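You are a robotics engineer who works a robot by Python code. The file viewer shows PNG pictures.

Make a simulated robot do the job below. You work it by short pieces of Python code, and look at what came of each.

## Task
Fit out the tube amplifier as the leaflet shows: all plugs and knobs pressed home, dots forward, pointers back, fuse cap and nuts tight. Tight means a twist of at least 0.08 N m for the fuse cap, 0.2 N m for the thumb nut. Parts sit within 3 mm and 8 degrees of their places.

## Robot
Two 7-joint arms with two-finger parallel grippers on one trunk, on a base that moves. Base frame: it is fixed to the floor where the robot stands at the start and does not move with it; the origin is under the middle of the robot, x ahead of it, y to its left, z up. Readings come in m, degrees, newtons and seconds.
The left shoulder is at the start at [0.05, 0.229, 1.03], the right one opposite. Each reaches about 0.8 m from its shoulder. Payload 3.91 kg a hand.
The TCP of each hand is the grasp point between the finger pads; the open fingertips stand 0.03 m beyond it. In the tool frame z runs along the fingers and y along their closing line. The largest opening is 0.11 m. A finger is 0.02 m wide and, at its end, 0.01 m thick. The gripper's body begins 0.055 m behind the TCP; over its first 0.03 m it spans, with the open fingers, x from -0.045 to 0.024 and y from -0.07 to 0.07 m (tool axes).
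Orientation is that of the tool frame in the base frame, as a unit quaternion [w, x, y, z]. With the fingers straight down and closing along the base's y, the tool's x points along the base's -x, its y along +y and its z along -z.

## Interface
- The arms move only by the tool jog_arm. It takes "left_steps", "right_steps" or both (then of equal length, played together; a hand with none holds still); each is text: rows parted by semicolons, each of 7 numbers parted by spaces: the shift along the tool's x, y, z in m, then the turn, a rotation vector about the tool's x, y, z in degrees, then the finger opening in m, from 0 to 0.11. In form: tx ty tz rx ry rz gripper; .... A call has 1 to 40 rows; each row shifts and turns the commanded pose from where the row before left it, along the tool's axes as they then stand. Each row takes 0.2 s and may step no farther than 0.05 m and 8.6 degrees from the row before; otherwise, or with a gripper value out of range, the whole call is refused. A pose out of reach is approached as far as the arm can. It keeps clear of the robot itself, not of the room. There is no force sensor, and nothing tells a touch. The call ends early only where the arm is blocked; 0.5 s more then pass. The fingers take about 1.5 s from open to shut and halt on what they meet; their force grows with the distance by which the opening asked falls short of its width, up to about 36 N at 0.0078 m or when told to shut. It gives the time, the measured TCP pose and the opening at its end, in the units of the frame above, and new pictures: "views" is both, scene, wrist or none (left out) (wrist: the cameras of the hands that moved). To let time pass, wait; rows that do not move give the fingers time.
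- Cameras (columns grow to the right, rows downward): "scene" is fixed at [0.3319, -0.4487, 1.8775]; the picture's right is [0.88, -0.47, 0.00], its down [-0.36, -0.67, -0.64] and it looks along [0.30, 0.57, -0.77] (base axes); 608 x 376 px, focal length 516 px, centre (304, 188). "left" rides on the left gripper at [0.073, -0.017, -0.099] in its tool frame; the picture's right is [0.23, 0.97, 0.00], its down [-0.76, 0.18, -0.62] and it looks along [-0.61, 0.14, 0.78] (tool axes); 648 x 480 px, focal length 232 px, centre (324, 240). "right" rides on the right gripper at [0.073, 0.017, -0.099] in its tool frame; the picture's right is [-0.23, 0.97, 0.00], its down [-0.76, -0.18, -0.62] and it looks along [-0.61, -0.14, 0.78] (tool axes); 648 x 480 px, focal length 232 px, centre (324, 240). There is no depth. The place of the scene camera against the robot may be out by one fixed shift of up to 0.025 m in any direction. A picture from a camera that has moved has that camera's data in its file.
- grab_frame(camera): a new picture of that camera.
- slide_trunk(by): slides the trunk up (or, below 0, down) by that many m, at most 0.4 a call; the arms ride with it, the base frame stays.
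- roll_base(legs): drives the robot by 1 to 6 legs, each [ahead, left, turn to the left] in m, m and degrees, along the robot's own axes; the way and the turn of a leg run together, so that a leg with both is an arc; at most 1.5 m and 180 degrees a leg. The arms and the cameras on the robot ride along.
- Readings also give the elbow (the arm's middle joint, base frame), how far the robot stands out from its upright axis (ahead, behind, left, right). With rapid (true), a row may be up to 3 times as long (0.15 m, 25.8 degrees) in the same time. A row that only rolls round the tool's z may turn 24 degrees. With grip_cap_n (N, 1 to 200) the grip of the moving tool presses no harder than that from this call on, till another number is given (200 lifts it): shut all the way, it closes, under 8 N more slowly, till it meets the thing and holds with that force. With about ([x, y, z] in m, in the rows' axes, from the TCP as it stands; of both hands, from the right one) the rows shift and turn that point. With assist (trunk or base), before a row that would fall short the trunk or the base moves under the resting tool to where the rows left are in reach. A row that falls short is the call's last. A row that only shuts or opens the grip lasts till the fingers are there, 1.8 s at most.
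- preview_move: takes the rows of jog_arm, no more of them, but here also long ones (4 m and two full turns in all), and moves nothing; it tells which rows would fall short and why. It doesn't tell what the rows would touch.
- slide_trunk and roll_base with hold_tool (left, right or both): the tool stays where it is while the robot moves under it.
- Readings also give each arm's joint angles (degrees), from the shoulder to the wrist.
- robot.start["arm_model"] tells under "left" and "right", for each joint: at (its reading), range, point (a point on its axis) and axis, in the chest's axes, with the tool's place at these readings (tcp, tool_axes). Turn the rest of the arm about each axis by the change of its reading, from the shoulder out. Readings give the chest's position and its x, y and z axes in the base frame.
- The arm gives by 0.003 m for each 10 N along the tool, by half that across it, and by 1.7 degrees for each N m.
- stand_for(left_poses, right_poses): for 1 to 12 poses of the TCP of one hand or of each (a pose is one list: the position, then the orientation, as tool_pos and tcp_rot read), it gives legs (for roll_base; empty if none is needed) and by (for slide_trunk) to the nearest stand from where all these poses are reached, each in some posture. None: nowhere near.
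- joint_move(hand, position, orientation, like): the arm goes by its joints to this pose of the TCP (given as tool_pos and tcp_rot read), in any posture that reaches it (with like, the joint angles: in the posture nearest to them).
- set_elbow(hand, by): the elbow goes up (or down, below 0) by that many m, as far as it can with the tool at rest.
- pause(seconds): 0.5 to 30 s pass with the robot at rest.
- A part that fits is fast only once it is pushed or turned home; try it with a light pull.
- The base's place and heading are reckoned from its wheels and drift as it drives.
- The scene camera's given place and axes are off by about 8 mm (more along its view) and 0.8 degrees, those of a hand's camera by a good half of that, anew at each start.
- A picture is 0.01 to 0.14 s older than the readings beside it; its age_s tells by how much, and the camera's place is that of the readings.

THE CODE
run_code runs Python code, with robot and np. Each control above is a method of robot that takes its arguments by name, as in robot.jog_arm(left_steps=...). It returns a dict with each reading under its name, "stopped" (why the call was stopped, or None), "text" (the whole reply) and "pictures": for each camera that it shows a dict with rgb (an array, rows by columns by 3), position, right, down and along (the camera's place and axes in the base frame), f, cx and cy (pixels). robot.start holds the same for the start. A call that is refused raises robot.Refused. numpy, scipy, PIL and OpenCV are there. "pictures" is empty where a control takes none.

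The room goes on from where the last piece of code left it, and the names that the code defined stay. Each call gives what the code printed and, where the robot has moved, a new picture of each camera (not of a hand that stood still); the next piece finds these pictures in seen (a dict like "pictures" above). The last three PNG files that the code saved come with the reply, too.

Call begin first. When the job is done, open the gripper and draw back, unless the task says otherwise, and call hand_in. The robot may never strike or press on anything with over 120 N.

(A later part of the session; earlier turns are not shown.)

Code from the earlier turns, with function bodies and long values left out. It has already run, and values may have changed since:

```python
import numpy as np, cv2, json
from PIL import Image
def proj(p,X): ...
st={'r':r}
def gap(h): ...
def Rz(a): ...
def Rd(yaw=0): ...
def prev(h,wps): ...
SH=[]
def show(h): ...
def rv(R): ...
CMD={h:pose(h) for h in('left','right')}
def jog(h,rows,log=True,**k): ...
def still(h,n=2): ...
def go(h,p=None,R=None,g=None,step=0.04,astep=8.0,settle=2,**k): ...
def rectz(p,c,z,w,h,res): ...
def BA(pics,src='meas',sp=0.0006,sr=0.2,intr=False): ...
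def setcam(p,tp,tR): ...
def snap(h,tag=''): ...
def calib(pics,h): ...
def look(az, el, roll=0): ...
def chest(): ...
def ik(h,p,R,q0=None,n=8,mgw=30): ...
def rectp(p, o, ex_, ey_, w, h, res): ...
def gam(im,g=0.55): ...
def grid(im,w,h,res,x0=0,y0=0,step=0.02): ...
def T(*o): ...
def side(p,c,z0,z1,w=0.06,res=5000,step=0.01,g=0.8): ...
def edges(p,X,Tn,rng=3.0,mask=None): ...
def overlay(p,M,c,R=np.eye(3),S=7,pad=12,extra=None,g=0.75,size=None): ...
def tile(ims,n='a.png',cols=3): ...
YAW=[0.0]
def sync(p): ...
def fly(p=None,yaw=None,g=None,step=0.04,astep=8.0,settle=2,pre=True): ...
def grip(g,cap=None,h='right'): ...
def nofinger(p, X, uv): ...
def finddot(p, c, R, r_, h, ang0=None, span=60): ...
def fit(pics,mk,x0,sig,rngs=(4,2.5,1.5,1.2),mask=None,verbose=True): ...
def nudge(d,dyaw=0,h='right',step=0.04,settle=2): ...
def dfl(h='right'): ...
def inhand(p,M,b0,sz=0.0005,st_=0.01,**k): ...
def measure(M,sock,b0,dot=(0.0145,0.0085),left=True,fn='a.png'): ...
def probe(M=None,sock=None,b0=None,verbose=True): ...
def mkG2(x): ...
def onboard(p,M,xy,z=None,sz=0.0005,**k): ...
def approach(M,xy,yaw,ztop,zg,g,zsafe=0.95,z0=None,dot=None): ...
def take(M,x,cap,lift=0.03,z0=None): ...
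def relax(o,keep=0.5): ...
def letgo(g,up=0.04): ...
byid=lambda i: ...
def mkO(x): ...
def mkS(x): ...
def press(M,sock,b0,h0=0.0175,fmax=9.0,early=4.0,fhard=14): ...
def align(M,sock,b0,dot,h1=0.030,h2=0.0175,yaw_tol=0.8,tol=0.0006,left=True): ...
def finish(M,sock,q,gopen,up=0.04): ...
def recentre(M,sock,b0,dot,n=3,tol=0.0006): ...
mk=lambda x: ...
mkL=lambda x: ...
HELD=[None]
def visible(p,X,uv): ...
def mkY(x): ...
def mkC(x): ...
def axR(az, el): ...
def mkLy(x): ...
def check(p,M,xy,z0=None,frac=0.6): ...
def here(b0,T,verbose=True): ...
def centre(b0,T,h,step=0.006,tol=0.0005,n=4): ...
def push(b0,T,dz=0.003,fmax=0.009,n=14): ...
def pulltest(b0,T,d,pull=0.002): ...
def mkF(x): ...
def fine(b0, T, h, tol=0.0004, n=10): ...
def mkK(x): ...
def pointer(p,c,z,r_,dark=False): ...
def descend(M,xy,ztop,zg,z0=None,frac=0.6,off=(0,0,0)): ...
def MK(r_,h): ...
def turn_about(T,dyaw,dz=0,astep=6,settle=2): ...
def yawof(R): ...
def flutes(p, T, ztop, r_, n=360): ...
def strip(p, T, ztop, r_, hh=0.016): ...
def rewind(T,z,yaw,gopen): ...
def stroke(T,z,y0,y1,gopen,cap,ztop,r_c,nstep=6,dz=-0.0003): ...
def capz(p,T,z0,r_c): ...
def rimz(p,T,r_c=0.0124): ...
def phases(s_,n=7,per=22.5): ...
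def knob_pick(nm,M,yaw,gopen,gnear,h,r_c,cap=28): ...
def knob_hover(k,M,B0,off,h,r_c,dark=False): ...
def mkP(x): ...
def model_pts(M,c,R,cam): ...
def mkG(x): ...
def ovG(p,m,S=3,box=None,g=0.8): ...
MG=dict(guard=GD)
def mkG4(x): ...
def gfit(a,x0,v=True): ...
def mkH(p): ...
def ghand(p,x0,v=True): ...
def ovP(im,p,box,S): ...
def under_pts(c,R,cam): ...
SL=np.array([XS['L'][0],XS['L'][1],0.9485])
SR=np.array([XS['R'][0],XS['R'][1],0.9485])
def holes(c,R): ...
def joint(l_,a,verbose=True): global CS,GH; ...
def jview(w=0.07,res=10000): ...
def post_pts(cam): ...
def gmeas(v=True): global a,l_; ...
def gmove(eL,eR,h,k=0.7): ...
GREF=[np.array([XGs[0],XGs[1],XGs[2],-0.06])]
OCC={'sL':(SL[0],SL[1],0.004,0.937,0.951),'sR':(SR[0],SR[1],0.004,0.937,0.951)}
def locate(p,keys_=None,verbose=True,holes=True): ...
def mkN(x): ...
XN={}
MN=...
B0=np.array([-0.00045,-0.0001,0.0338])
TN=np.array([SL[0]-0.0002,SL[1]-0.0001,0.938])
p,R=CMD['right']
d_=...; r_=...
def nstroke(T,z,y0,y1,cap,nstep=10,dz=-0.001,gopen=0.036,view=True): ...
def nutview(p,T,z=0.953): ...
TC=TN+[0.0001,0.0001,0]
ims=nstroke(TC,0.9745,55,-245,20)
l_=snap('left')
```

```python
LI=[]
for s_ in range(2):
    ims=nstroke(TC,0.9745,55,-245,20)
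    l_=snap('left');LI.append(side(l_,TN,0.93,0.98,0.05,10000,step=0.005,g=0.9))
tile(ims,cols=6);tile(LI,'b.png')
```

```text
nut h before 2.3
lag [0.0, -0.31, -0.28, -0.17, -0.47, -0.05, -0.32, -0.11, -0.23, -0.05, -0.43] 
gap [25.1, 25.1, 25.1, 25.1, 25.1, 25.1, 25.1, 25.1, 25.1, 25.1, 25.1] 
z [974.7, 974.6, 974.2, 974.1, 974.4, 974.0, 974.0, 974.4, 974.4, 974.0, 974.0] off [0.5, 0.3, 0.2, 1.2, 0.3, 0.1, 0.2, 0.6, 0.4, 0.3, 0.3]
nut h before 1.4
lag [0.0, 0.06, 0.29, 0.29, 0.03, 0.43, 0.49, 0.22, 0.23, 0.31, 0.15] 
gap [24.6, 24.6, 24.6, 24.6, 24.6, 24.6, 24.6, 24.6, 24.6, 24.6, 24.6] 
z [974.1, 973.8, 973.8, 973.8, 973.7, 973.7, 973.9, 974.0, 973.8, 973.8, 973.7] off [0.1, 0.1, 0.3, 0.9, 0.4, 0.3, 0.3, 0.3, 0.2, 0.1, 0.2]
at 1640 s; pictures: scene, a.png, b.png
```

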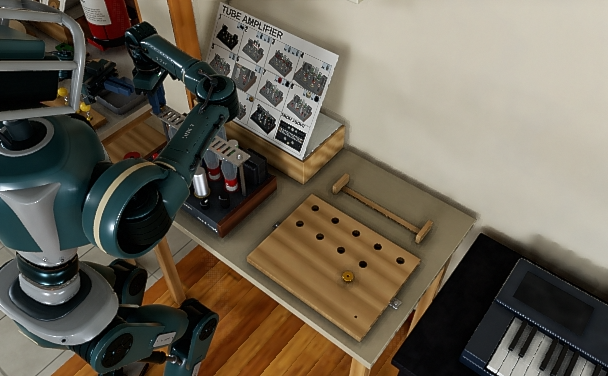

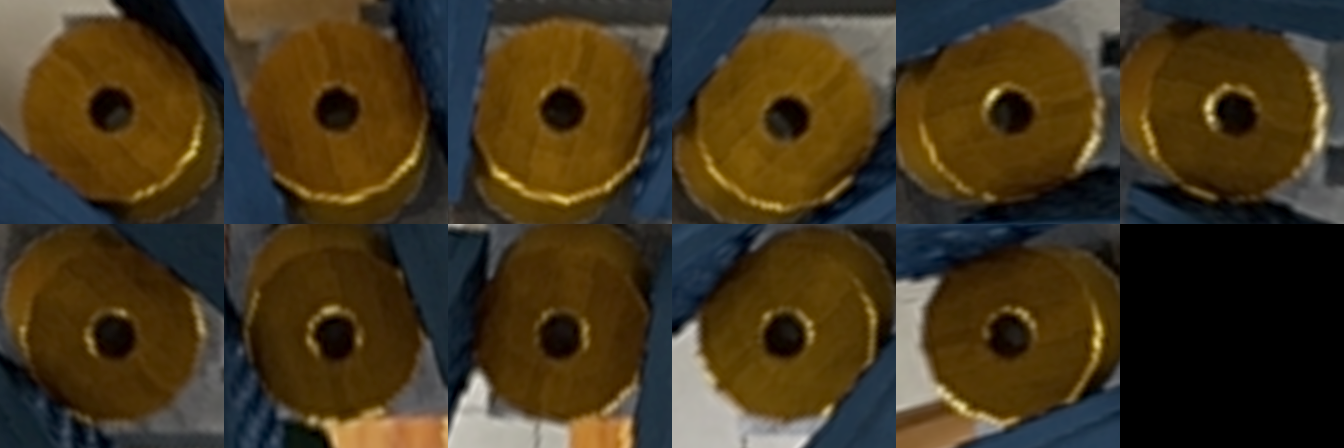

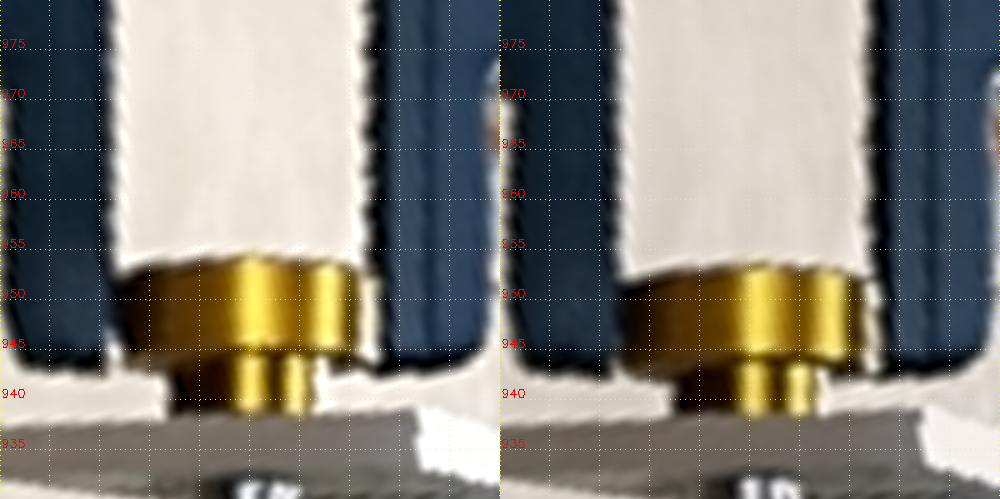

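```python
LI=[];II=[]
for s_ in range(2):
    ims=nstroke(TC,0.9742,55,-245,20 if s_==0 else 25,nstep=11,dz=-0.0006 if s_==0 else 0);II+=ims
    l_=snap('left');LI.append(side(l_,TN,0.93,0.98,0.05,10000,step=0.005,g=0.9))
tile(II,cols=6);tile(LI,'b.png')
```

```text
nut h before 0.3
lag [-0.0, 0.11, 0.03, -0.02, 0.12, -0.08, -0.03, 0.28, 0.15, 0.04, 0.16, -0.01] 
gap [25.1, 25.1, 25.1, 25.1, 25.1, 25.1, 25.1, 25.1, 25.1, 25.1, 25.1, 24.7] 
z [973.9, 974.0, 974.2, 974.2, 973.5, 974.0, 974.1, 974.0, 974.2, 974.4, 974.3, 974.7] off [0.2, 0.2, 0.2, 0.2, 0.8, 0.3, 0.2, 0.2, 0.2, 0.2, 0.6, 0.3]
nut h before 0.0
lag [-0.0, 0.35, 0.09, -0.04, -0.01, 0.01, -0.05, 0.18, 0.05, 0.01, -0.43, -0.35] 
gap [24.7, 24.9, 24.3, 25.0, 24.8, 24.7, 24.7, 24.8, 24.7, 24.6, 24.9, 24.8] 
z [974.4, 974.5, 974.1, 974.5, 974.7, 974.1, 974.0, 974.2, 974.5, 974.5, 974.4, 974.4] off [0.4, 0.5, 0.2, 0.1, 0.3, 0.3, 0.3, 0.3, 0.3, 0.5, 1.1, 0.3]
at 1703 s; pictures: scene, a.png, b.png
```

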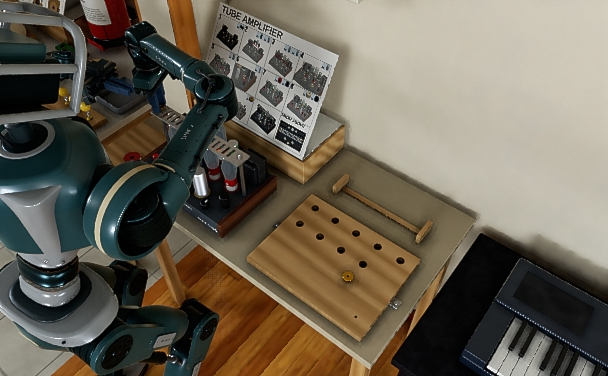

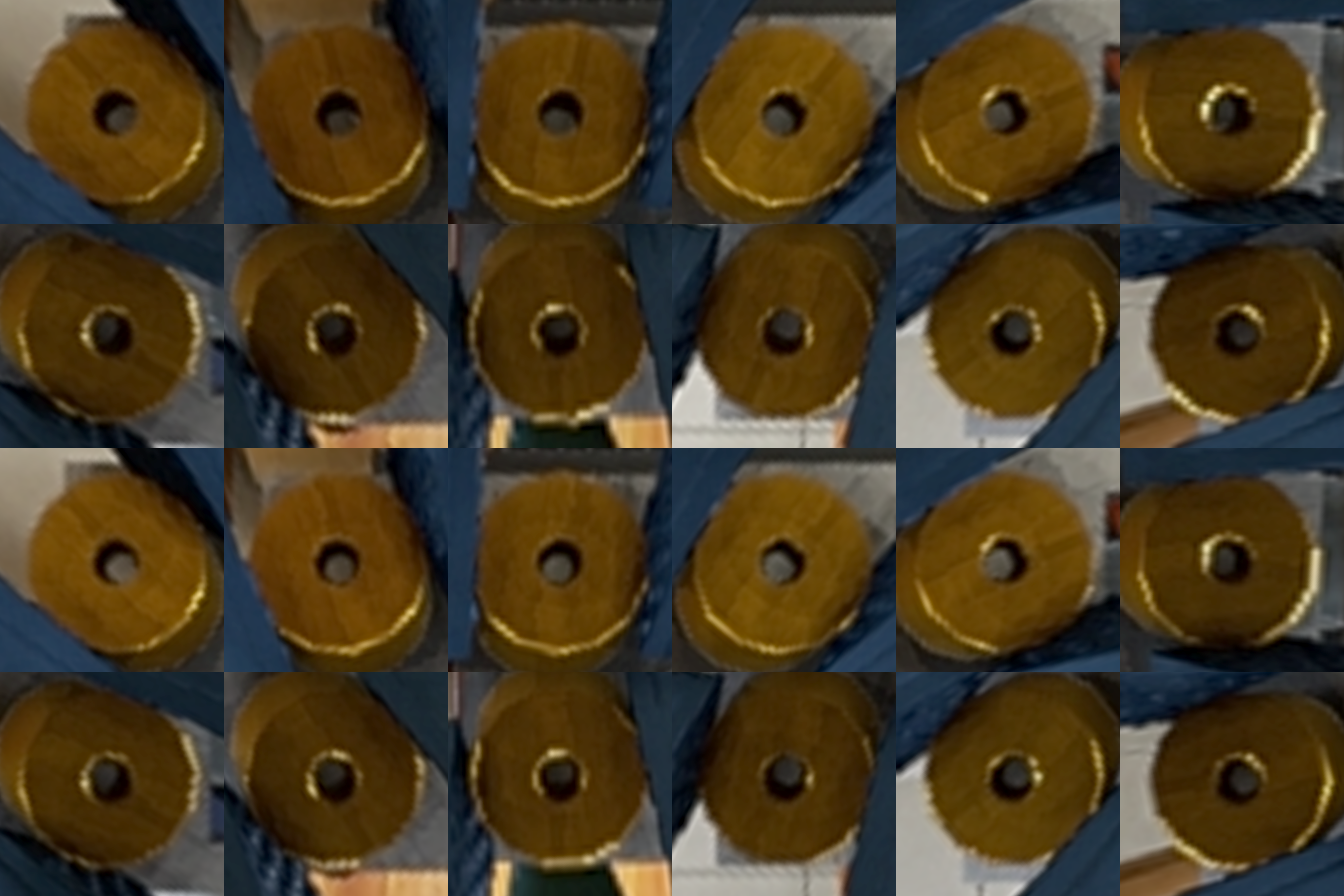

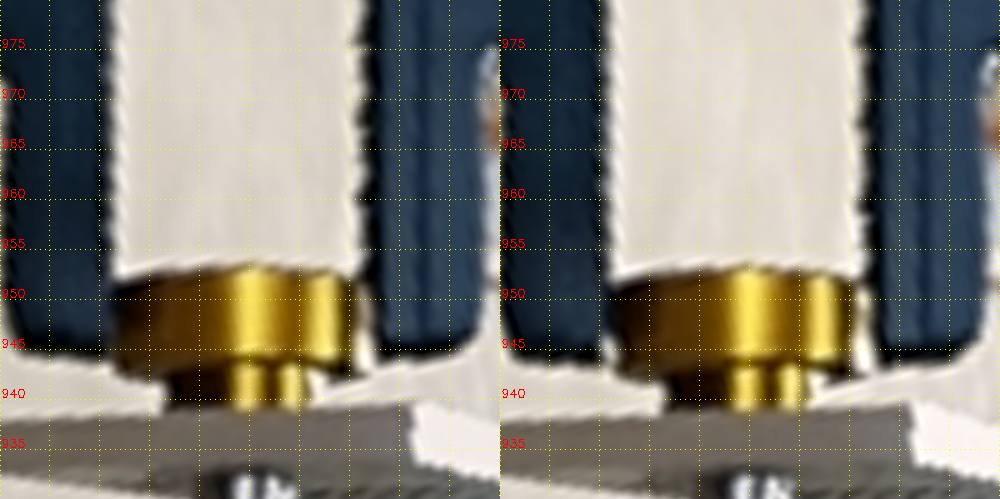

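```python
def vyaw(p):
    p0,R0=p['vp'],p['vR']
    x=fit([p],lambda x:(MG,np.array(x[:3]),Rz(x[3])),GREF[0],[.002,.002,.002,1.0],mask=lambda p,X,uv:visible(p,np.nan_to_num(X),uv),rngs=(2,1.2,1.0),verbose=False)
    return yawof(R0)-(x[3]-GREF[0][3])
a1=snap('right');y1=vyaw(a1);j1=st['r']['right_joint angles']
grip(0.036);jog('right',still('right',3));a2=snap('right');y2=vyaw(a2);j2=st['r']['right_joint angles']
print(y1,y2,y1-y2,yawof(a1['vR']),yawof(a2['vR']),j1,j2)
```

```text
114.70879776819679 114.71463411423902 -0.005836346042229934 114.62385281367496 114.56427692197423 [96.2, -6.4, -90.3, 70.5, -83.5, 91.0, 150.3] [96.2, -6.4, -90.3, 70.5, -83.5, 91.1, 150.3]
at 1705 s; pictures: scene, right
```

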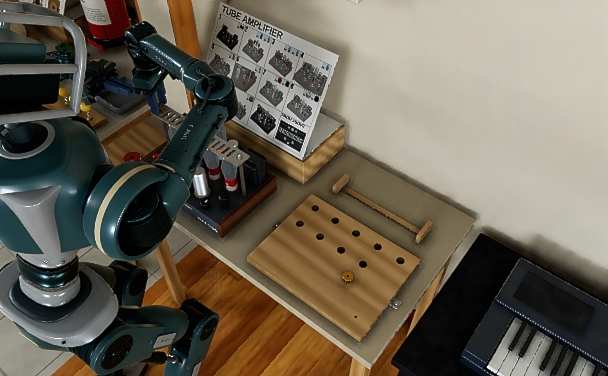

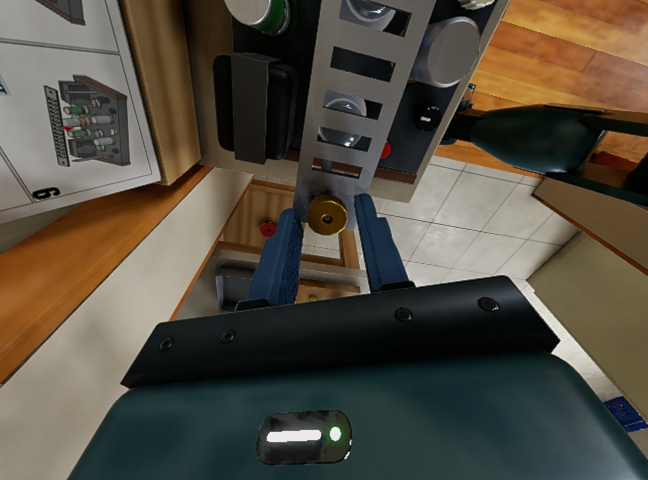

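```python
def facets(p,T,z):
    pc=np.radians(yawof(p['vR'])+180-12);out=[]
    for zz,c0,r_ in((z,np.pi,0.0125),(z-0.009,0,0.0125),(z,0,0.0121)):
        A=pc+c0+np.radians(np.arange(-50,50.1,2.0));X=np.stack([T[0]+r_*np.cos(A),T[1]+r_*np.sin(A),np.full_like(A,zz)],1);Tn=np.stack([-np.sin(A),np.cos(A),0*A],1)
        uv,n,w=edges(p,X,Tn,1.6);u0=proj(p,X);sg=np.sign(((proj(p,X+1e-4*np.stack([np.cos(A),np.sin(A),0*A],1))-u0)*n).sum(1));r=((uv-u0)*n).sum(1)*sg
        ok=w>0.2
        if ok.sum()<15: continue
        r=r-np.polyval(np.polyfit(A[ok]-A.mean(),r[ok],2),A-A.mean());out.append((A[ok],np.clip(r[ok],-.5,.5),w[ok]))
    return [np.concatenate(o) for o in zip(*out)]
RP=[p for p in SH[-90:] if p.get('hand')=='right' and p['gap']<0.027]
print(len(RP))
last=RP[-13:-1];prevs=RP[-26:-14]
for nm,pp in(('seat stroke',prevs),('last stroke',last)):
    F=[facets(p,TC,0.9522) for p in pp];Y=[np.radians(yawof(p['vR'])) for p in pp];print(nm,np.round(np.degrees(Y)))
    for n in(12,14,16,18,20,24):
        zw=np.array([(r*w*np.exp(1j*n*A)).sum()/w.sum() for A,r,w in F]);zh=zw*np.exp(-1j*n*np.array(Y))
        print('  n',n,'amp %.3f'%abs(zw).mean(),'coherent in world %.3f, in hand %.3f'%(abs(zw.mean()),abs(zh.mean())))
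```

```text
66
seat stroke [  55.   28.    0.  -27.  -54.  -81. -109. -136. -163.  170.  142.  115.]
  n 12 amp 0.053 coherent in world 0.011, in hand 0.028
  n 14 amp 0.049 coherent in world 0.027, in hand 0.028
  n 16 amp 0.038 coherent in world 0.005, in hand 0.015
  n 18 amp 0.027 coherent in world 0.005, in hand 0.007
  n 20 amp 0.016 coherent in world 0.007, in hand 0.005
  n 24 amp 0.023 coherent in world 0.005, in hand 0.010
last stroke [  55.   28.    1.  -27.  -54.  -81. -109. -136. -163.  170.  142.  115.]
  n 12 amp 0.042 coherent in world 0.018, in hand 0.026
  n 14 amp 0.048 coherent in world 0.013, in hand 0.033
  n 16 amp 0.036 coherent in world 0.008, in hand 0.016
  n 18 amp 0.028 coherent in world 0.010, in hand 0.004
  n 20 amp 0.025 coherent in world 0.005, in hand 0.007
  n 24 amp 0.020 coherent in world 0.005, in hand 0.006
at 1705 s; pictures: none, as the robot has not moved
```

```python
def crop(p): 
    return np.array(Image.fromarray(gam(p['rgb'],0.7)).crop((303,190,353,244)).resize((250,270),Image.BICUBIC))
tile([crop(p) for p in prevs[:6]]+[crop(p) for p in last[:6]],cols=6)
r_,e=rewind(TC,0.9775,0,0.036);grip(0.0,15);Tz=np.array([TC[0],TC[1],0.9775])
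r_,e0,d_=here(np.zeros(3),Tz);sync(r_)
for i in range(11):
    nudge([0,0,-0.001],step=0.003);r_,e,d_=here(np.zeros(3),Tz,False);print('slid %.2f give %.2f -> %.1f N'%((e0[2]-e[2])*1000,d_[2]*1000,d_[2]/0.0003))
    if e0[2]-e[2]>0.0022: break
nudge([0,0,d_[2]],step=0.003);grip(0.036)
```

```text
e [ 0.3  -0.02  0.1 ] give [-1.  -0.9  0.2] rot [ 0.1  -0.27 -0.02] tilt [ 0.18 -0.12] gap 0.0246
slid -0.02 give 1.02 -> 3.4 N
slid 0.05 give 1.95 -> 6.5 N
slid 0.24 give 2.76 -> 9.2 N
slid 0.28 give 3.72 -> 12.4 N
slid 0.80 give 4.20 -> 14.0 N
slid 0.86 give 5.14 -> 17.1 N
slid 1.77 give 5.23 -> 17.4 N
slid 2.70 give 5.30 -> 17.7 N
at 1726 s; pictures: scene, right, a.png
```

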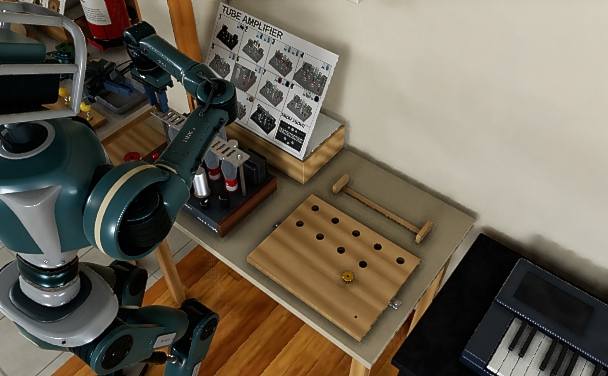

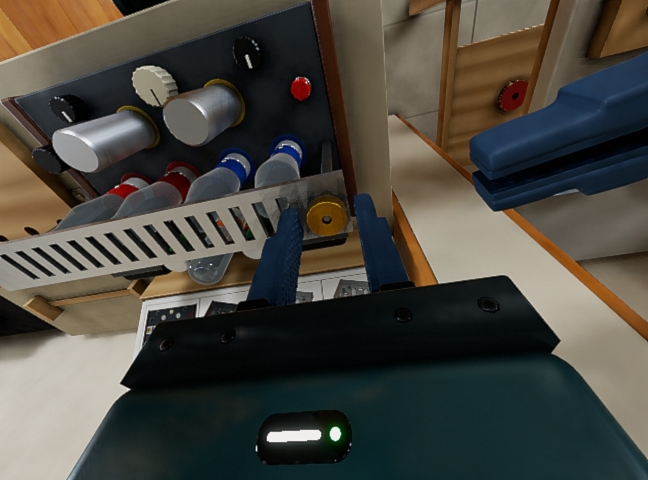

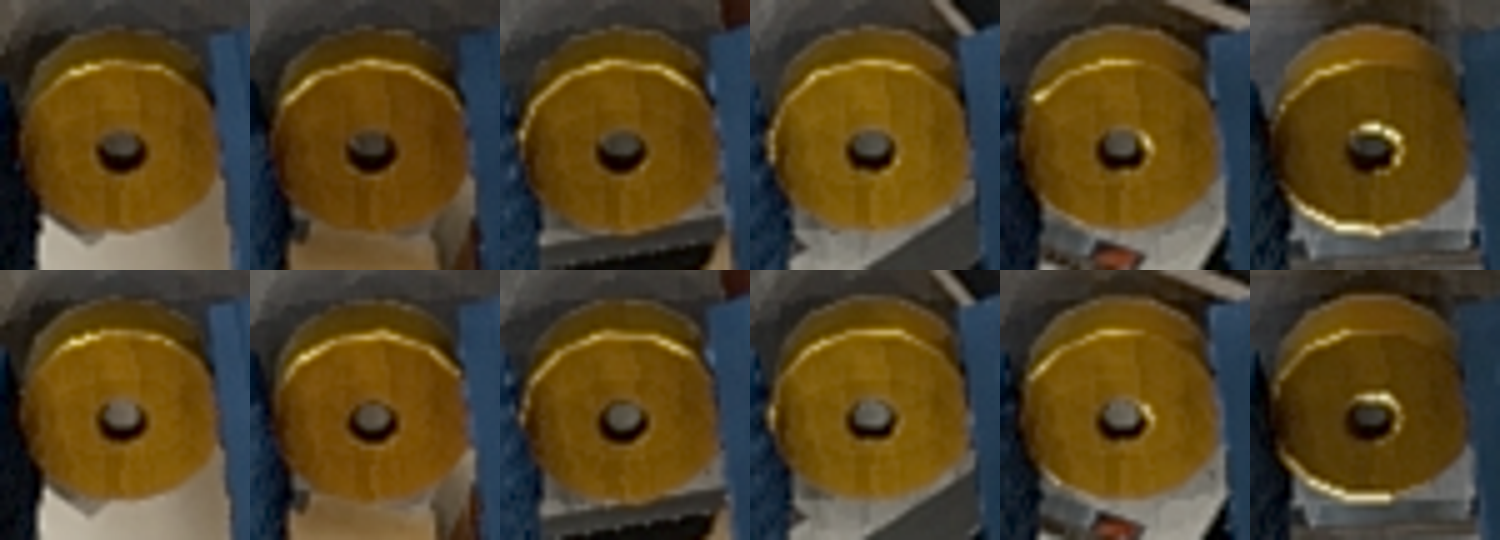

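```python
ims=nstroke(TC,0.9742,0,-60,28,nstep=6,dz=0)
HELD[0]=None;OCC['sL']=(SL[0],SL[1],0.0135,0.937,0.953)
a,b=letgo(0.038,0.045)
l_=snap('left');im0=side(l_,TN,0.93,0.98,0.05,10000,step=0.005,g=0.9)
fly([0.7365,0.4505,1.03],step=0.02)
go('left',[0.62,0.60,0.99],look(-76,-5,0),step=0.02)
fly([0.72,0.02,1.03],-90,step=0.03);fly([0.7149,-0.2042,0.88],-170,g=0.046,step=0.02)
a,b,x=descend(MN,XN['R'][:2],0.774,0.794)
print('pre',b['vR'].T@(x-b['vp'])*1000)
grip(0.033)
d,xh,m,b0=take(MN,x,25,lift=0.03)
tile([im0,overlay(b,MN,x,size=500,pad=12),overlay(d,*m,size=500,pad=12)])
```

```text
nut h before 0.6
lag [-0.0, 0.14, 0.13, 0.14, -0.05, 0.04, 0.02] 
gap [24.6, 24.8, 24.3, 24.7, 24.7, 24.7, 25.0] 
z [974.5, 974.3, 974.1, 974.0, 974.5, 974.5, 973.9] off [0.4, 0.2, 2.4, 1.8, 1.6, 1.1, 0.4]
fit [ 0.7148 -0.2054  0.7599] sd [0.0003 0.0002 0.0005] n 43 / 44 mad 0.33
fit [ 0.7143 -0.2041  0.7599] sd [0.0003 0.0002 0.0005] n 42 / 44 mad 0.32
fit [ 0.7149 -0.2047  0.7598] sd [0.0003 0.0002 0.0004] n 42 / 44 mad 0.34
offset [ 0.11 -0.49  0.22]
pre [ 0.1301  0.4509 33.9928]
gap 0.0251 (array([ 0.6, -1.2,  0.4]), array([ 0.34, -0.29, -0.01]))
fit [ 0.7152 -0.2045  0.7598] sd [0.0003 0.0002 0.0005] n 31 / 44 mad 0.21
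inhand [-0.1969  0.0222 33.9949]
(array([ 1. , -1.4, -0.4]), array([ 0.34, -0.29, -0.01]))
(array([ 0.4, -0.6, -0.1]), array([ 0.44, -0.42, -0.01])) 0.0251
fit [-0.0002 -0.      0.0342 -0.0005  0.0035] sd [0.0003 0.0002 0.0005 0.0098 0.0097] n 34 / 44 mad 0.29
at 1756 s; pictures: scene, right, left, a.png
```

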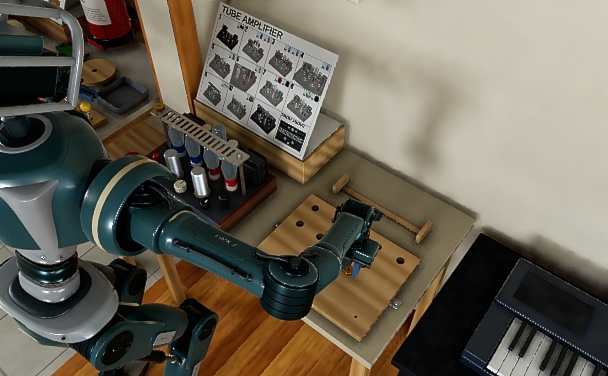

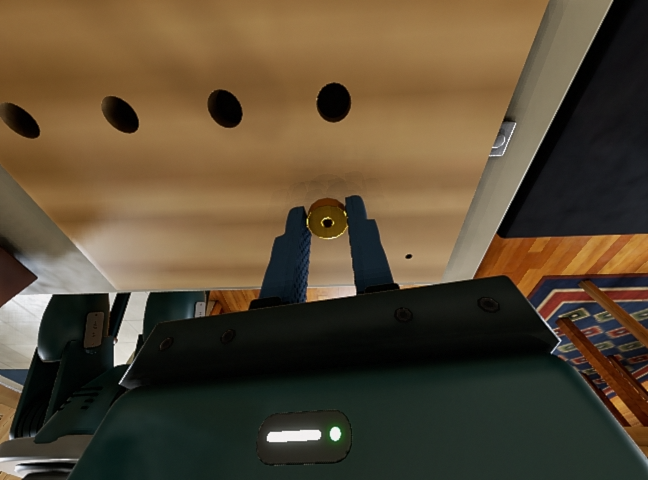

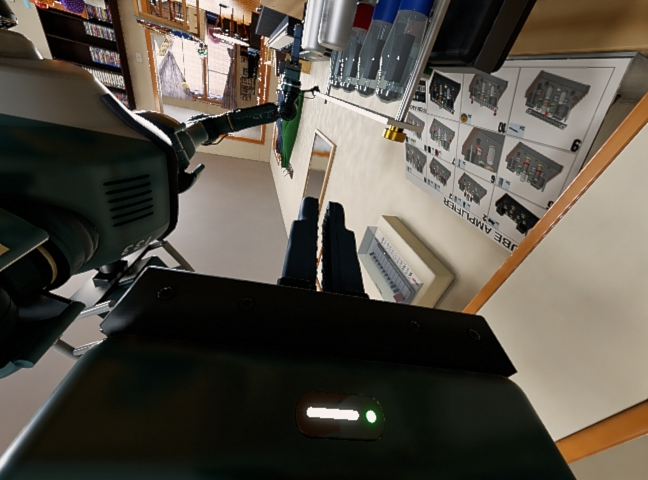

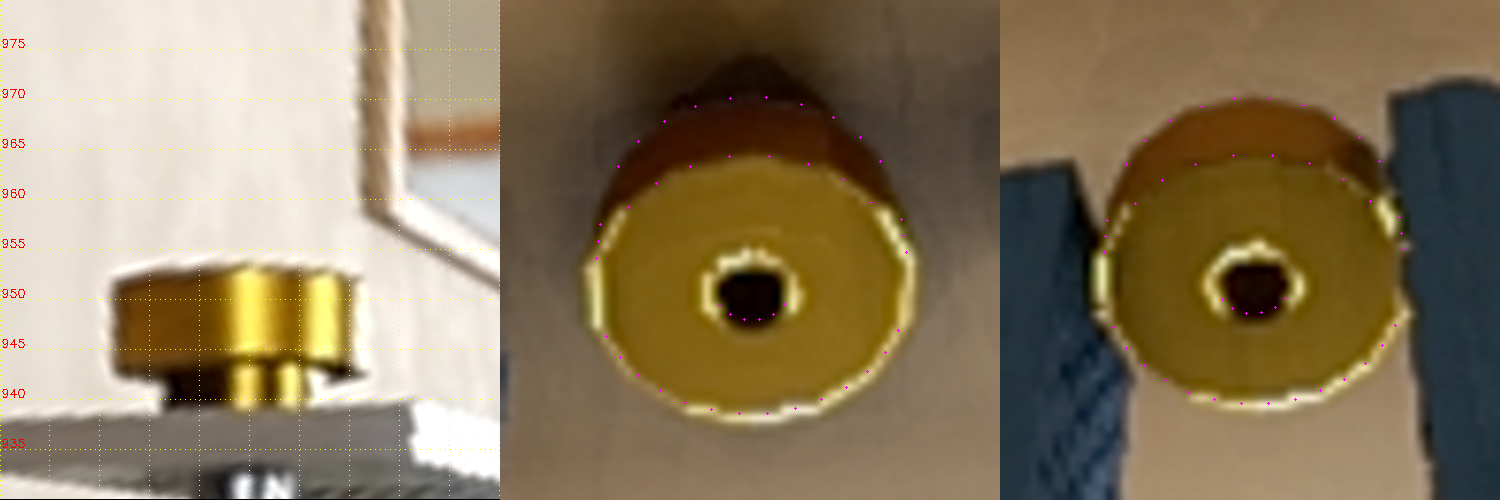

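```python
B0=np.array([-0.0006,-0.0001,0.034]);HELD[0]=(0.013,0.019,0.034);TN=np.array([SR[0],SR[1],0.938])
fly([0.7149,-0.2,0.93],step=0.02);fly([0.72,0.02,1.03],step=0.025);fly([TN[0],TN[1],1.03],-180,step=0.02)
ims=[];RV=[]
for yaw in(-180,-90,0):
    fly([TN[0],TN[1],1.008],yaw,step=0.008)
    r_=snap('right');locate(r_);sync(r_);RV.append(r_);ims.append(side(r_,TN,0.928,0.958,0.02,16000,step=0.005,g=0.9))
tile(ims)
```

```text
locate edges 188 d [ 0.5  -0.1   0.74] [ 0.05 -0.01  0.06] sd [0.14 0.1  0.22] mad 0.12
locate edges 76 d [ 1.31 -0.19 -0.06] [ 0.   -0.02  0.02] sd [0.11 0.11 0.29] mad 0.20
locate edges 168 d [ 0.38  0.04 -0.87] [-0.04  0.    0.04] sd [0.16 0.1  0.21] mad 0.16
at 1770 s; pictures: scene, right, a.png
```

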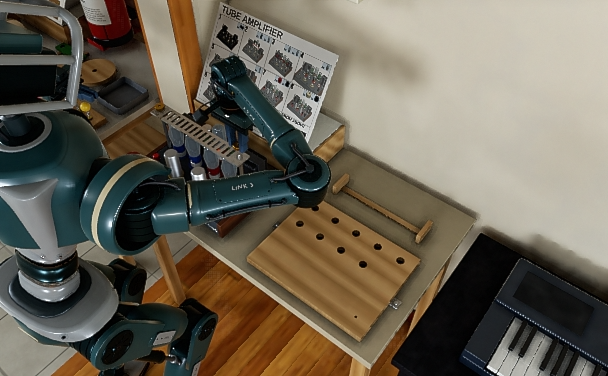

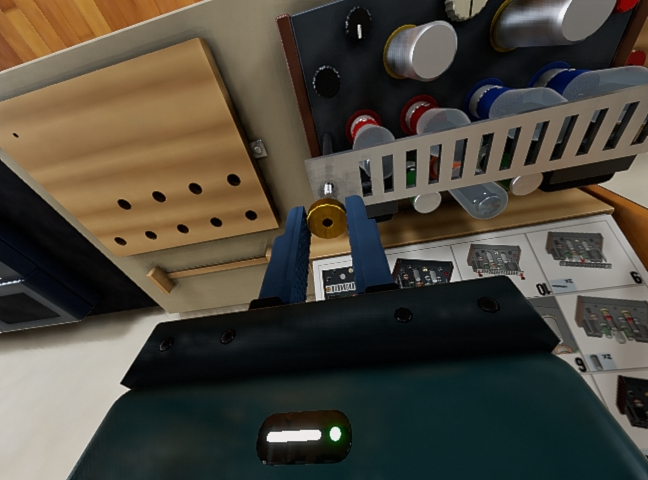

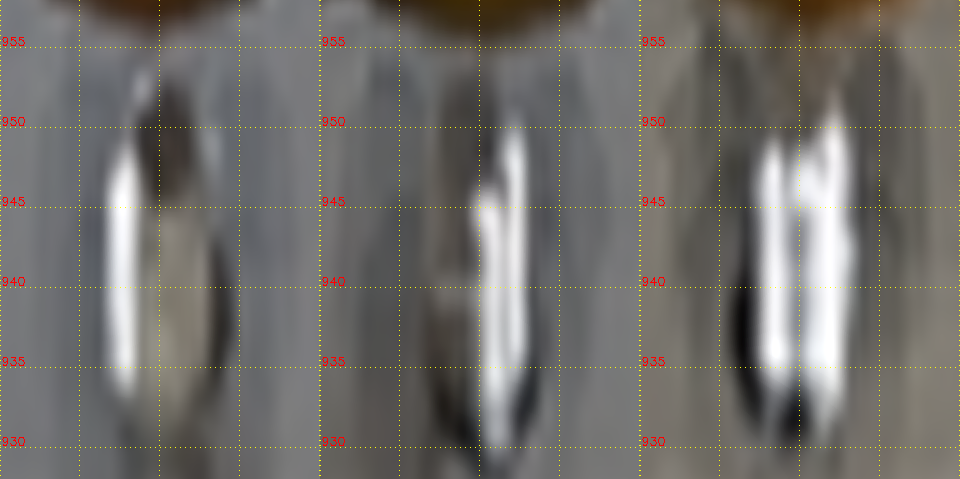

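```python
GREF[0]=GREF[0]+[-0.00035,0,0,-0.135]
ims=[]
for p in RV: locate(p);ims.append(side(p,TN,0.928,0.958,0.02,16000,step=0.005,g=0.9))
sync(RV[-1]);TN=np.array([SR[0]-0.0001,SR[1]-0.0001,0.938])
print(prev('right',[(CMD['right'][0],Rd(y)) for y in(50,-20,-100,-180,-250)]))
fly(None,50);centre(B0,TN,0.019,tol=0.001,step=0.004)
nudge([0,0,-0.004],step=0.003)
r_,e,d_=fine(B0,TN,0.0145,tol=0.0004,n=8)
r_,e,d_=push(B0,TN,dz=0.0015,fmax=0.0017+max(0,d_[2]),n=10)
l_=snap('left');ims+=[side(l_,TN,0.93,0.98,0.05,10000,step=0.005,g=0.9),overlay(r_,MN,r_['vp']+r_['vR']@B0,size=500,pad=14)]
tile(ims)
```

```text
locate edges 192 d [-0.04 -0.1   0.81] [ 0.03 -0.    0.  ] sd [0.14 0.1  0.22] mad 0.09
locate edges 76 d [ 0.75 -0.16  0.02] [-0.   -0.01  0.01] sd [0.1  0.11 0.28] mad 0.14
locate edges 169 d [-0.03  0.02 -0.99] [-0.02  0.01  0.01] sd [0.14 0.1  0.2 ] mad 0.13
every row is in reach
e [-0.32  0.39 18.25] give [-0.3  0.3 -0.8] rot [0.08 0.03 0.04] tilt [-0.03  0.08] gap 0.0251
e [ 0.34 -0.6  14.59] give [ 0.7 -1.   0.3] rot [-0.01  0.04 -0.12] tilt [-0.07  0.07] gap 0.0251
e [-0.26  0.07 14.73] give [ 0.2 -0.6  0.5] rot [-0.05 -0.02 -0.04] tilt [-0.01  0.03] gap 0.0251
e [ 0.25  0.01 12.92] give [ 0.7 -0.7  0.2] rot [-0.04 -0.04 -0.05] tilt [0.01 0.04] gap 0.0251
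e [ 0.51  0.29 11.34] give [ 1.  -0.4  0.1] rot [-0.05  0.04 -0.04] tilt [-0.07  0.03] gap 0.0251
e [-0.02 -0.06  9.38] give [ 0.4 -0.8 -0.3] rot [ 0.06 -0.08 -0.02] tilt [0.06 0.15] gap 0.0251
e [ 0.   -0.12  8.04] give [ 0.5 -0.8 -0.2] rot [-0.05  0.03 -0.07] tilt [-0.05  0.03] gap 0.0251
e [-0.14 -0.21  6.8 ] give [ 0.4 -0.9  0.1] rot [-0.02 -0.   -0.06] tilt [-0.02  0.07] gap 0.0251
e [ 0.1  -0.03  5.36] give [ 0.6 -0.7  0.2] rot [-0.01 -0.03 -0.1 ] tilt [-0.    0.07] gap 0.0251
e [0.35 0.34 4.12] give [ 0.9 -0.3  0.4] rot [-0.09  0.1  -0.05] tilt [-0.12 -0.01] gap 0.0251
e [0.36 0.37 4.04] give [ 0.9 -0.3  1.8] rot [-0.01  0.02 -0.06] tilt [-0.05  0.08] gap 0.0251
e [0.42 0.35 4.03] give [ 0.9 -0.3  3.3] rot [-0.   -0.07 -0.04] tilt [0.04 0.08] gap 0.0251
at 1781 s; pictures: scene, right, a.png
```

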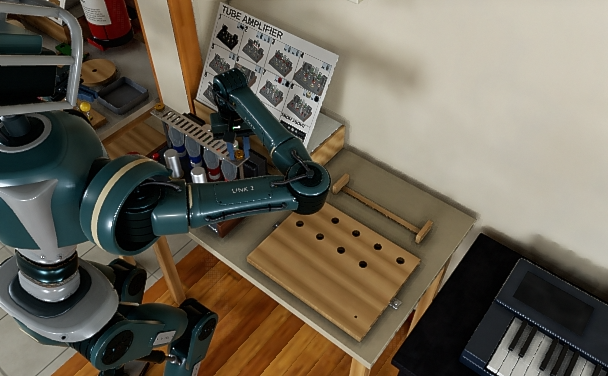

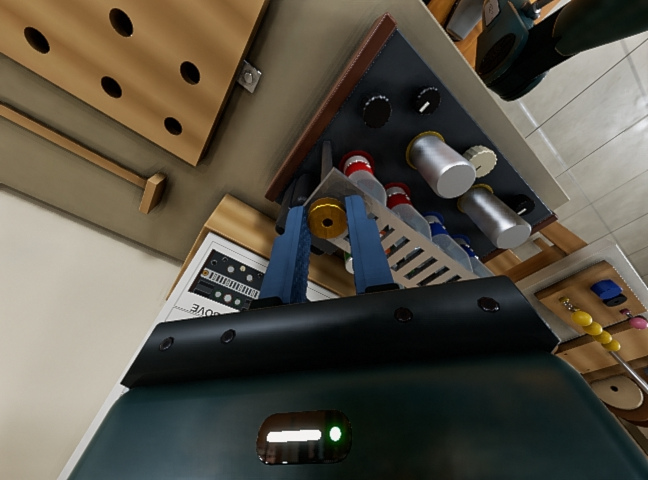

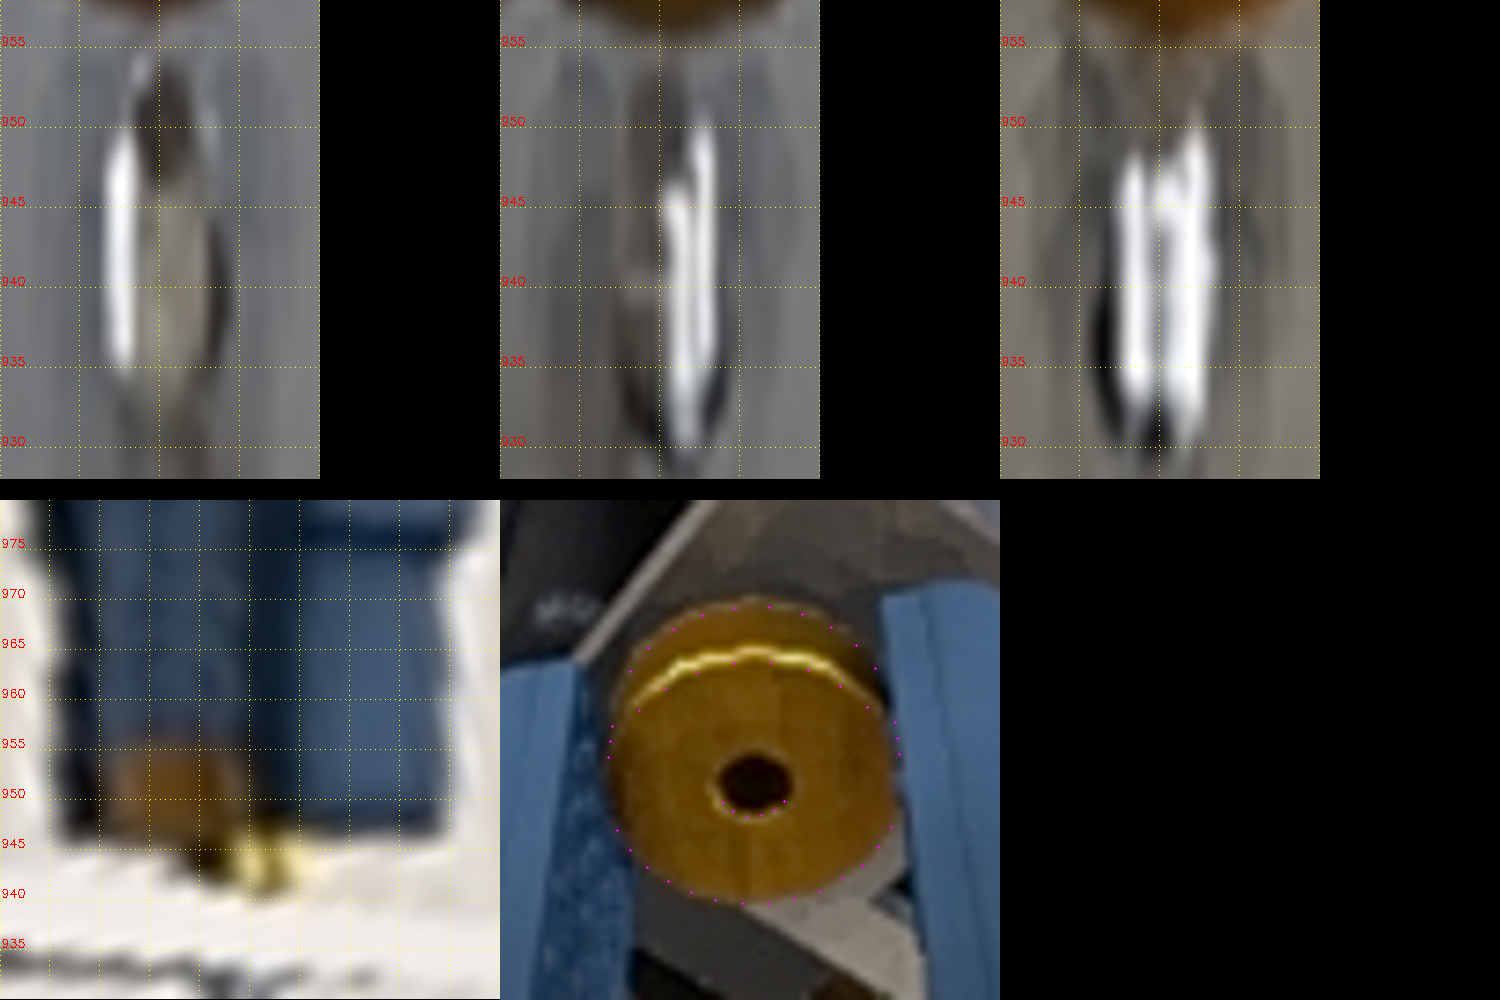

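```python
TC=TN+[0.0001,0.0001,0]
nudge([0,0,0.0011],step=0.003);r_,e,d_=here(B0,TN)
p,R=CMD['right'];CMD['right']=(np.array([r_['vp'][0],r_['vp'][1],p[2]]),R)
for i in range(6):
    turn_about(TC,-50,-0.00015,astep=5)
    r_,e,d_=here(B0,TN);lag=rv(r_['vR']@CMD['right'][1].T)[2]
    if abs(lag)>1.0 or np.linalg.norm(d_)>0.004: print('blocked?');break
show('right')
nudge([0,0,d_[2]+0.002],step=0.003);r1,e1,d1=here(B0,TN)
nudge([0,0,-0.002],step=0.003);r2,e2,d2=here(B0,TN)
```

```text
e [0.4  0.27 4.16] give [ 0.9 -0.4  2.4] rot [-0.08 -0.04 -0.03] tilt [0.01 0.  ] gap 0.0251
e [0.22 0.05 4.21] give [-0.2  0.1  2.6] rot [-0.08 -0.03  0.1 ] tilt [ 0.07 -0.  ] gap 0.0251
e [ 0.38 -0.    3.36] give [0.  0.2 1.9] rot [ 0.08 -0.19 -0.12] tilt [0.27 0.09] gap 0.0249
e [0.17 0.06 3.64] give [-0.   0.2  2.3] rot [ 0.11 -0.37  0.26] tilt [0.44 0.06] gap 0.0248
e [0.14 0.19 3.6 ] give [0.2 0.3 2.4] rot [-0.19 -0.26 -0.09] tilt [ 0.26 -0.28] gap 0.025
e [0.02 0.57 3.12] give [-0.1  0.4  2.1] rot [-0.21 -0.59  0.07] tilt [ 0.52 -0.26] gap 0.0247
e [0.19 0.64 3.1 ] give [-0.1  0.4  2.2] rot [-0.31 -0.41 -0.23] tilt [ 0.32 -0.29] gap 0.0247
right [0.7355 0.1546 0.9754] z [ 0.0055 -0.0058 -1.    ] x [ 0.339  -0.9408  0.0073] gap 0.0247 J [79.6, 47.4, -72.0, 117.2, -92.0, 102.6, 146.5]
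e [0.2  0.66 3.08] give [-0.1  0.3 -2. ] rot [-0.24 -0.35 -0.21] tilt [ 0.26 -0.23] gap 0.0247
e [0.21 0.62 3.11] give [-0.1  0.3  0. ] rot [-0.19 -0.4  -0.21] tilt [ 0.31 -0.18] gap 0.0247
at 1798 s; pictures: scene, right
```

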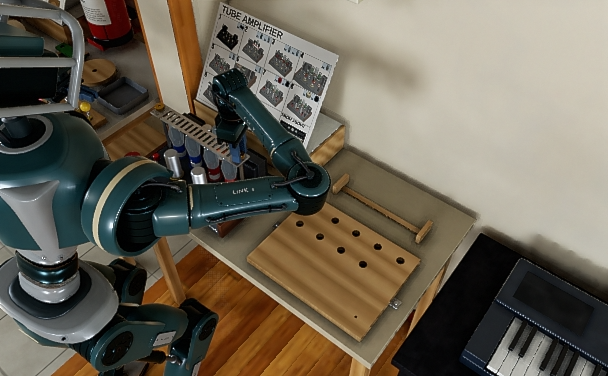

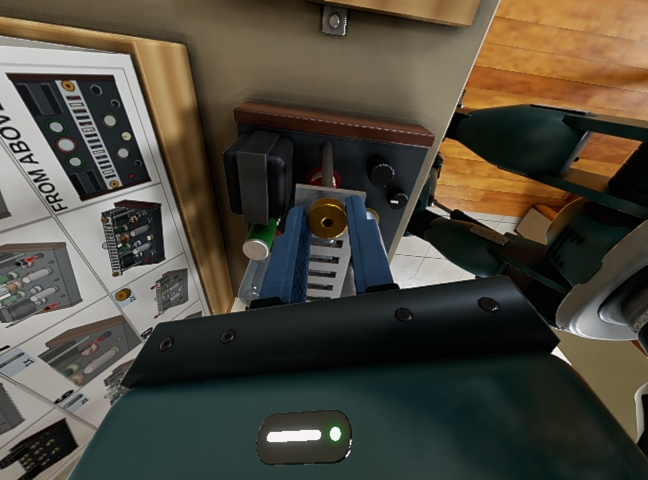

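```python
for s_ in range(3):
    ims=nstroke(TC,0.9745,50,-250,20,nstep=6,dz=-0.0008)
tile(ims,cols=7)
```

```text
nut h before 3.6
lag [0.0, -0.22, -0.2, -0.34, -0.09, -0.0, 0.01] 
gap [24.8, 24.8, 24.8, 24.8, 24.8, 24.8, 24.8] 
z [975.1, 975.4, 974.5, 975.0, 974.8, 975.0, 974.3] off [0.1, 0.4, 0.4, 0.5, 0.7, 0.5, 0.1]
nut h before 2.8
lag [0.0, 0.17, -0.04, 0.11, -0.1, -0.02, 0.31] 
gap [24.9, 24.9, 24.9, 24.9, 24.9, 24.9, 24.9] 
z [973.5, 973.4, 973.1, 973.2, 973.2, 973.7, 972.9] off [0.2, 0.3, 0.4, 0.4, 0.6, 0.5, 0.5]
nut h before 1.8
lag [-0.0, -0.1, 0.05, -0.09, 0.22, -0.02, -0.12] 
gap [25.0, 25.0, 25.0, 25.0, 25.0, 25.0, 25.0] 
z [973.6, 974.0, 973.3, 973.1, 973.3, 974.0, 974.1] off [0.1, 0.3, 0.3, 0.3, 0.4, 0.8, 0.5]
at 1887 s; pictures: scene, a.png
```

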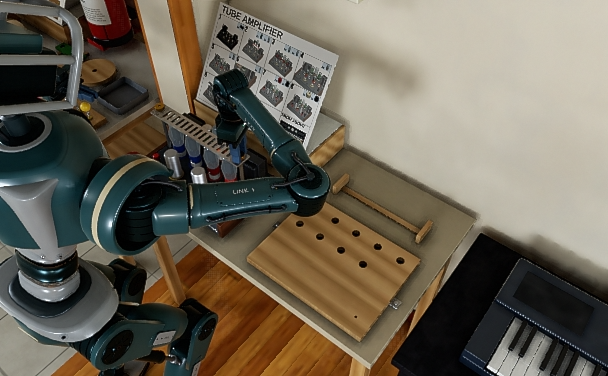

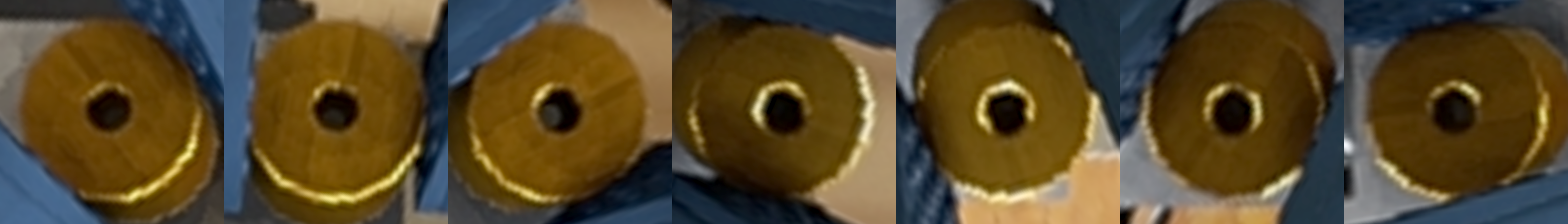

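```python
ims=nstroke(TC,0.9742,50,-250,20,nstep=11,dz=-0.0006)
n0=len(SH)
ims=nstroke(TC,0.9742,50,-130,26,nstep=12,dz=0)
pp=[p for p in SH[n0:] if p.get('hand')=='right' and p['gap']<0.027][1:13]
tile([crop(p) for p in pp],cols=6)
```

```text
nut h before 1.1
lag [-0.0, -0.09, -0.17, 0.16, 0.01, -0.38, -0.27, -0.37, -0.14, -0.17, -0.12, 0.01] 
gap [24.9, 24.9, 24.9, 24.9, 24.9, 24.9, 24.9, 24.9, 24.9, 24.9, 24.6, 24.3] 
z [973.8, 974.0, 973.7, 973.6, 973.4, 973.5, 974.0, 973.4, 973.7, 974.1, 973.8, 974.9] off [0.1, 0.2, 0.1, 0.1, 0.2, 0.2, 0.6, 0.3, 0.5, 0.6, 0.2, 0.5]
nut h before 0.4
lag [-0.0, 0.07, 0.01, -0.22, 0.12, -0.01, -0.27, -0.09, 0.02, -0.2, 0.05, -0.03, -0.17] 
gap [24.4, 24.4, 24.8, 24.8, 24.9, 24.8, 24.7, 24.7, 24.7, 24.7, 24.8, 25.1, 24.9] 
z [973.5, 973.5, 973.6, 973.9, 973.7, 973.8, 973.4, 973.5, 973.9, 973.9, 973.8, 973.7, 974.4] off [0.3, 0.4, 0.2, 0.4, 0.4, 0.3, 0.3, 0.7, 0.8, 0.4, 1.0, 0.6, 0.4]
at 1946 s; pictures: scene, right, a.png
```

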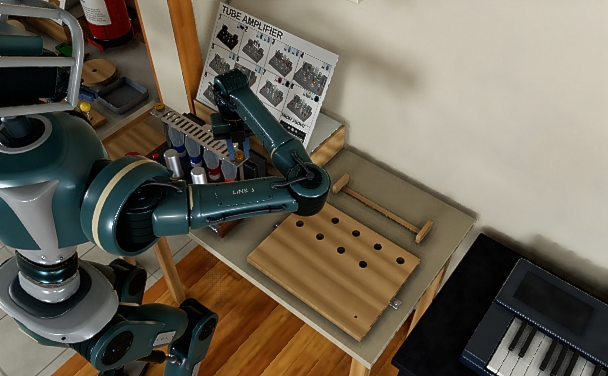

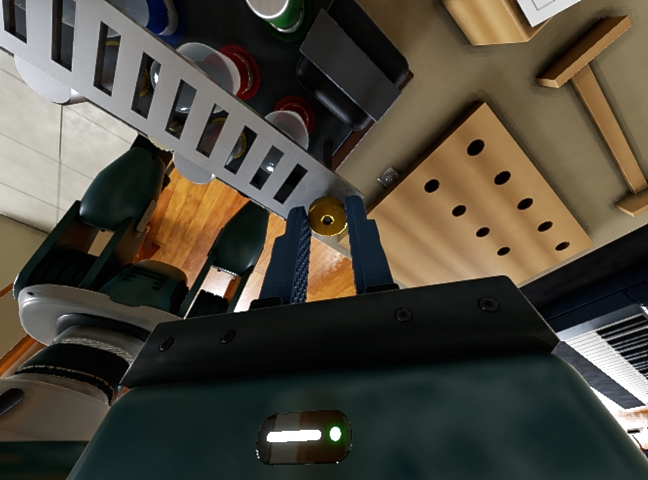

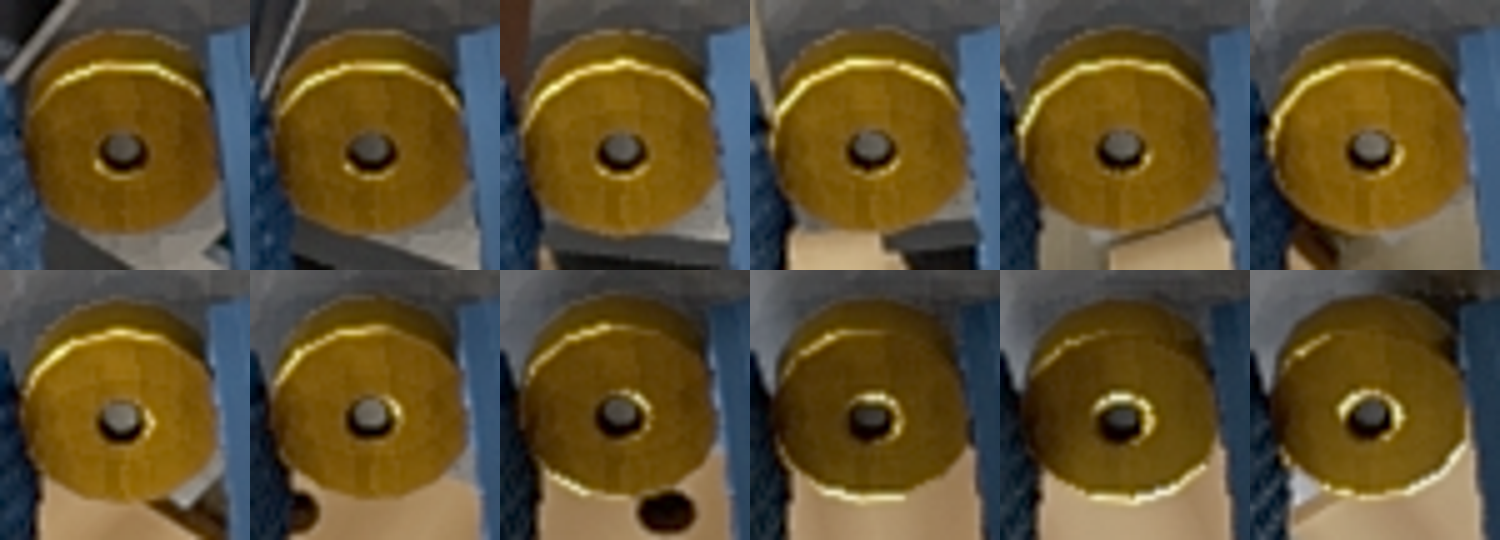

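```python
def ytest(n=8,stp=-0.4):
    out=[]
    for i in range(n):
        turn_about(TC,stp,0,settle=0);p=snap('right');out.append(vyaw(p)-YAW[0])
    return np.array(out)
g1=ytest();print('gripped',g1.round(2),g1.mean().round(2))
grip(0.036);f1=ytest();print('free   ',f1.round(2),f1.mean().round(2))
grip(0.0,26);g2=ytest();print('gripped',g2.round(2),g2.mean().round(2))
grip(0.036);f2=ytest();print('free   ',f2.round(2),f2.mean().round(2))
```

```text
gripped [0.53 0.68 0.77 0.96 0.76 0.82 1.03 0.45] 0.75
free    [0.41 0.36 0.58 0.49 0.29 0.12 0.57 0.55] 0.42
gripped [0.76 0.98 0.43 0.8  0.83 0.6  0.72 0.81] 0.74
free    [0.48 0.47 0.36 0.63 0.65 0.56 0.42 0.19] 0.47
at 1964 s; pictures: scene, right
```

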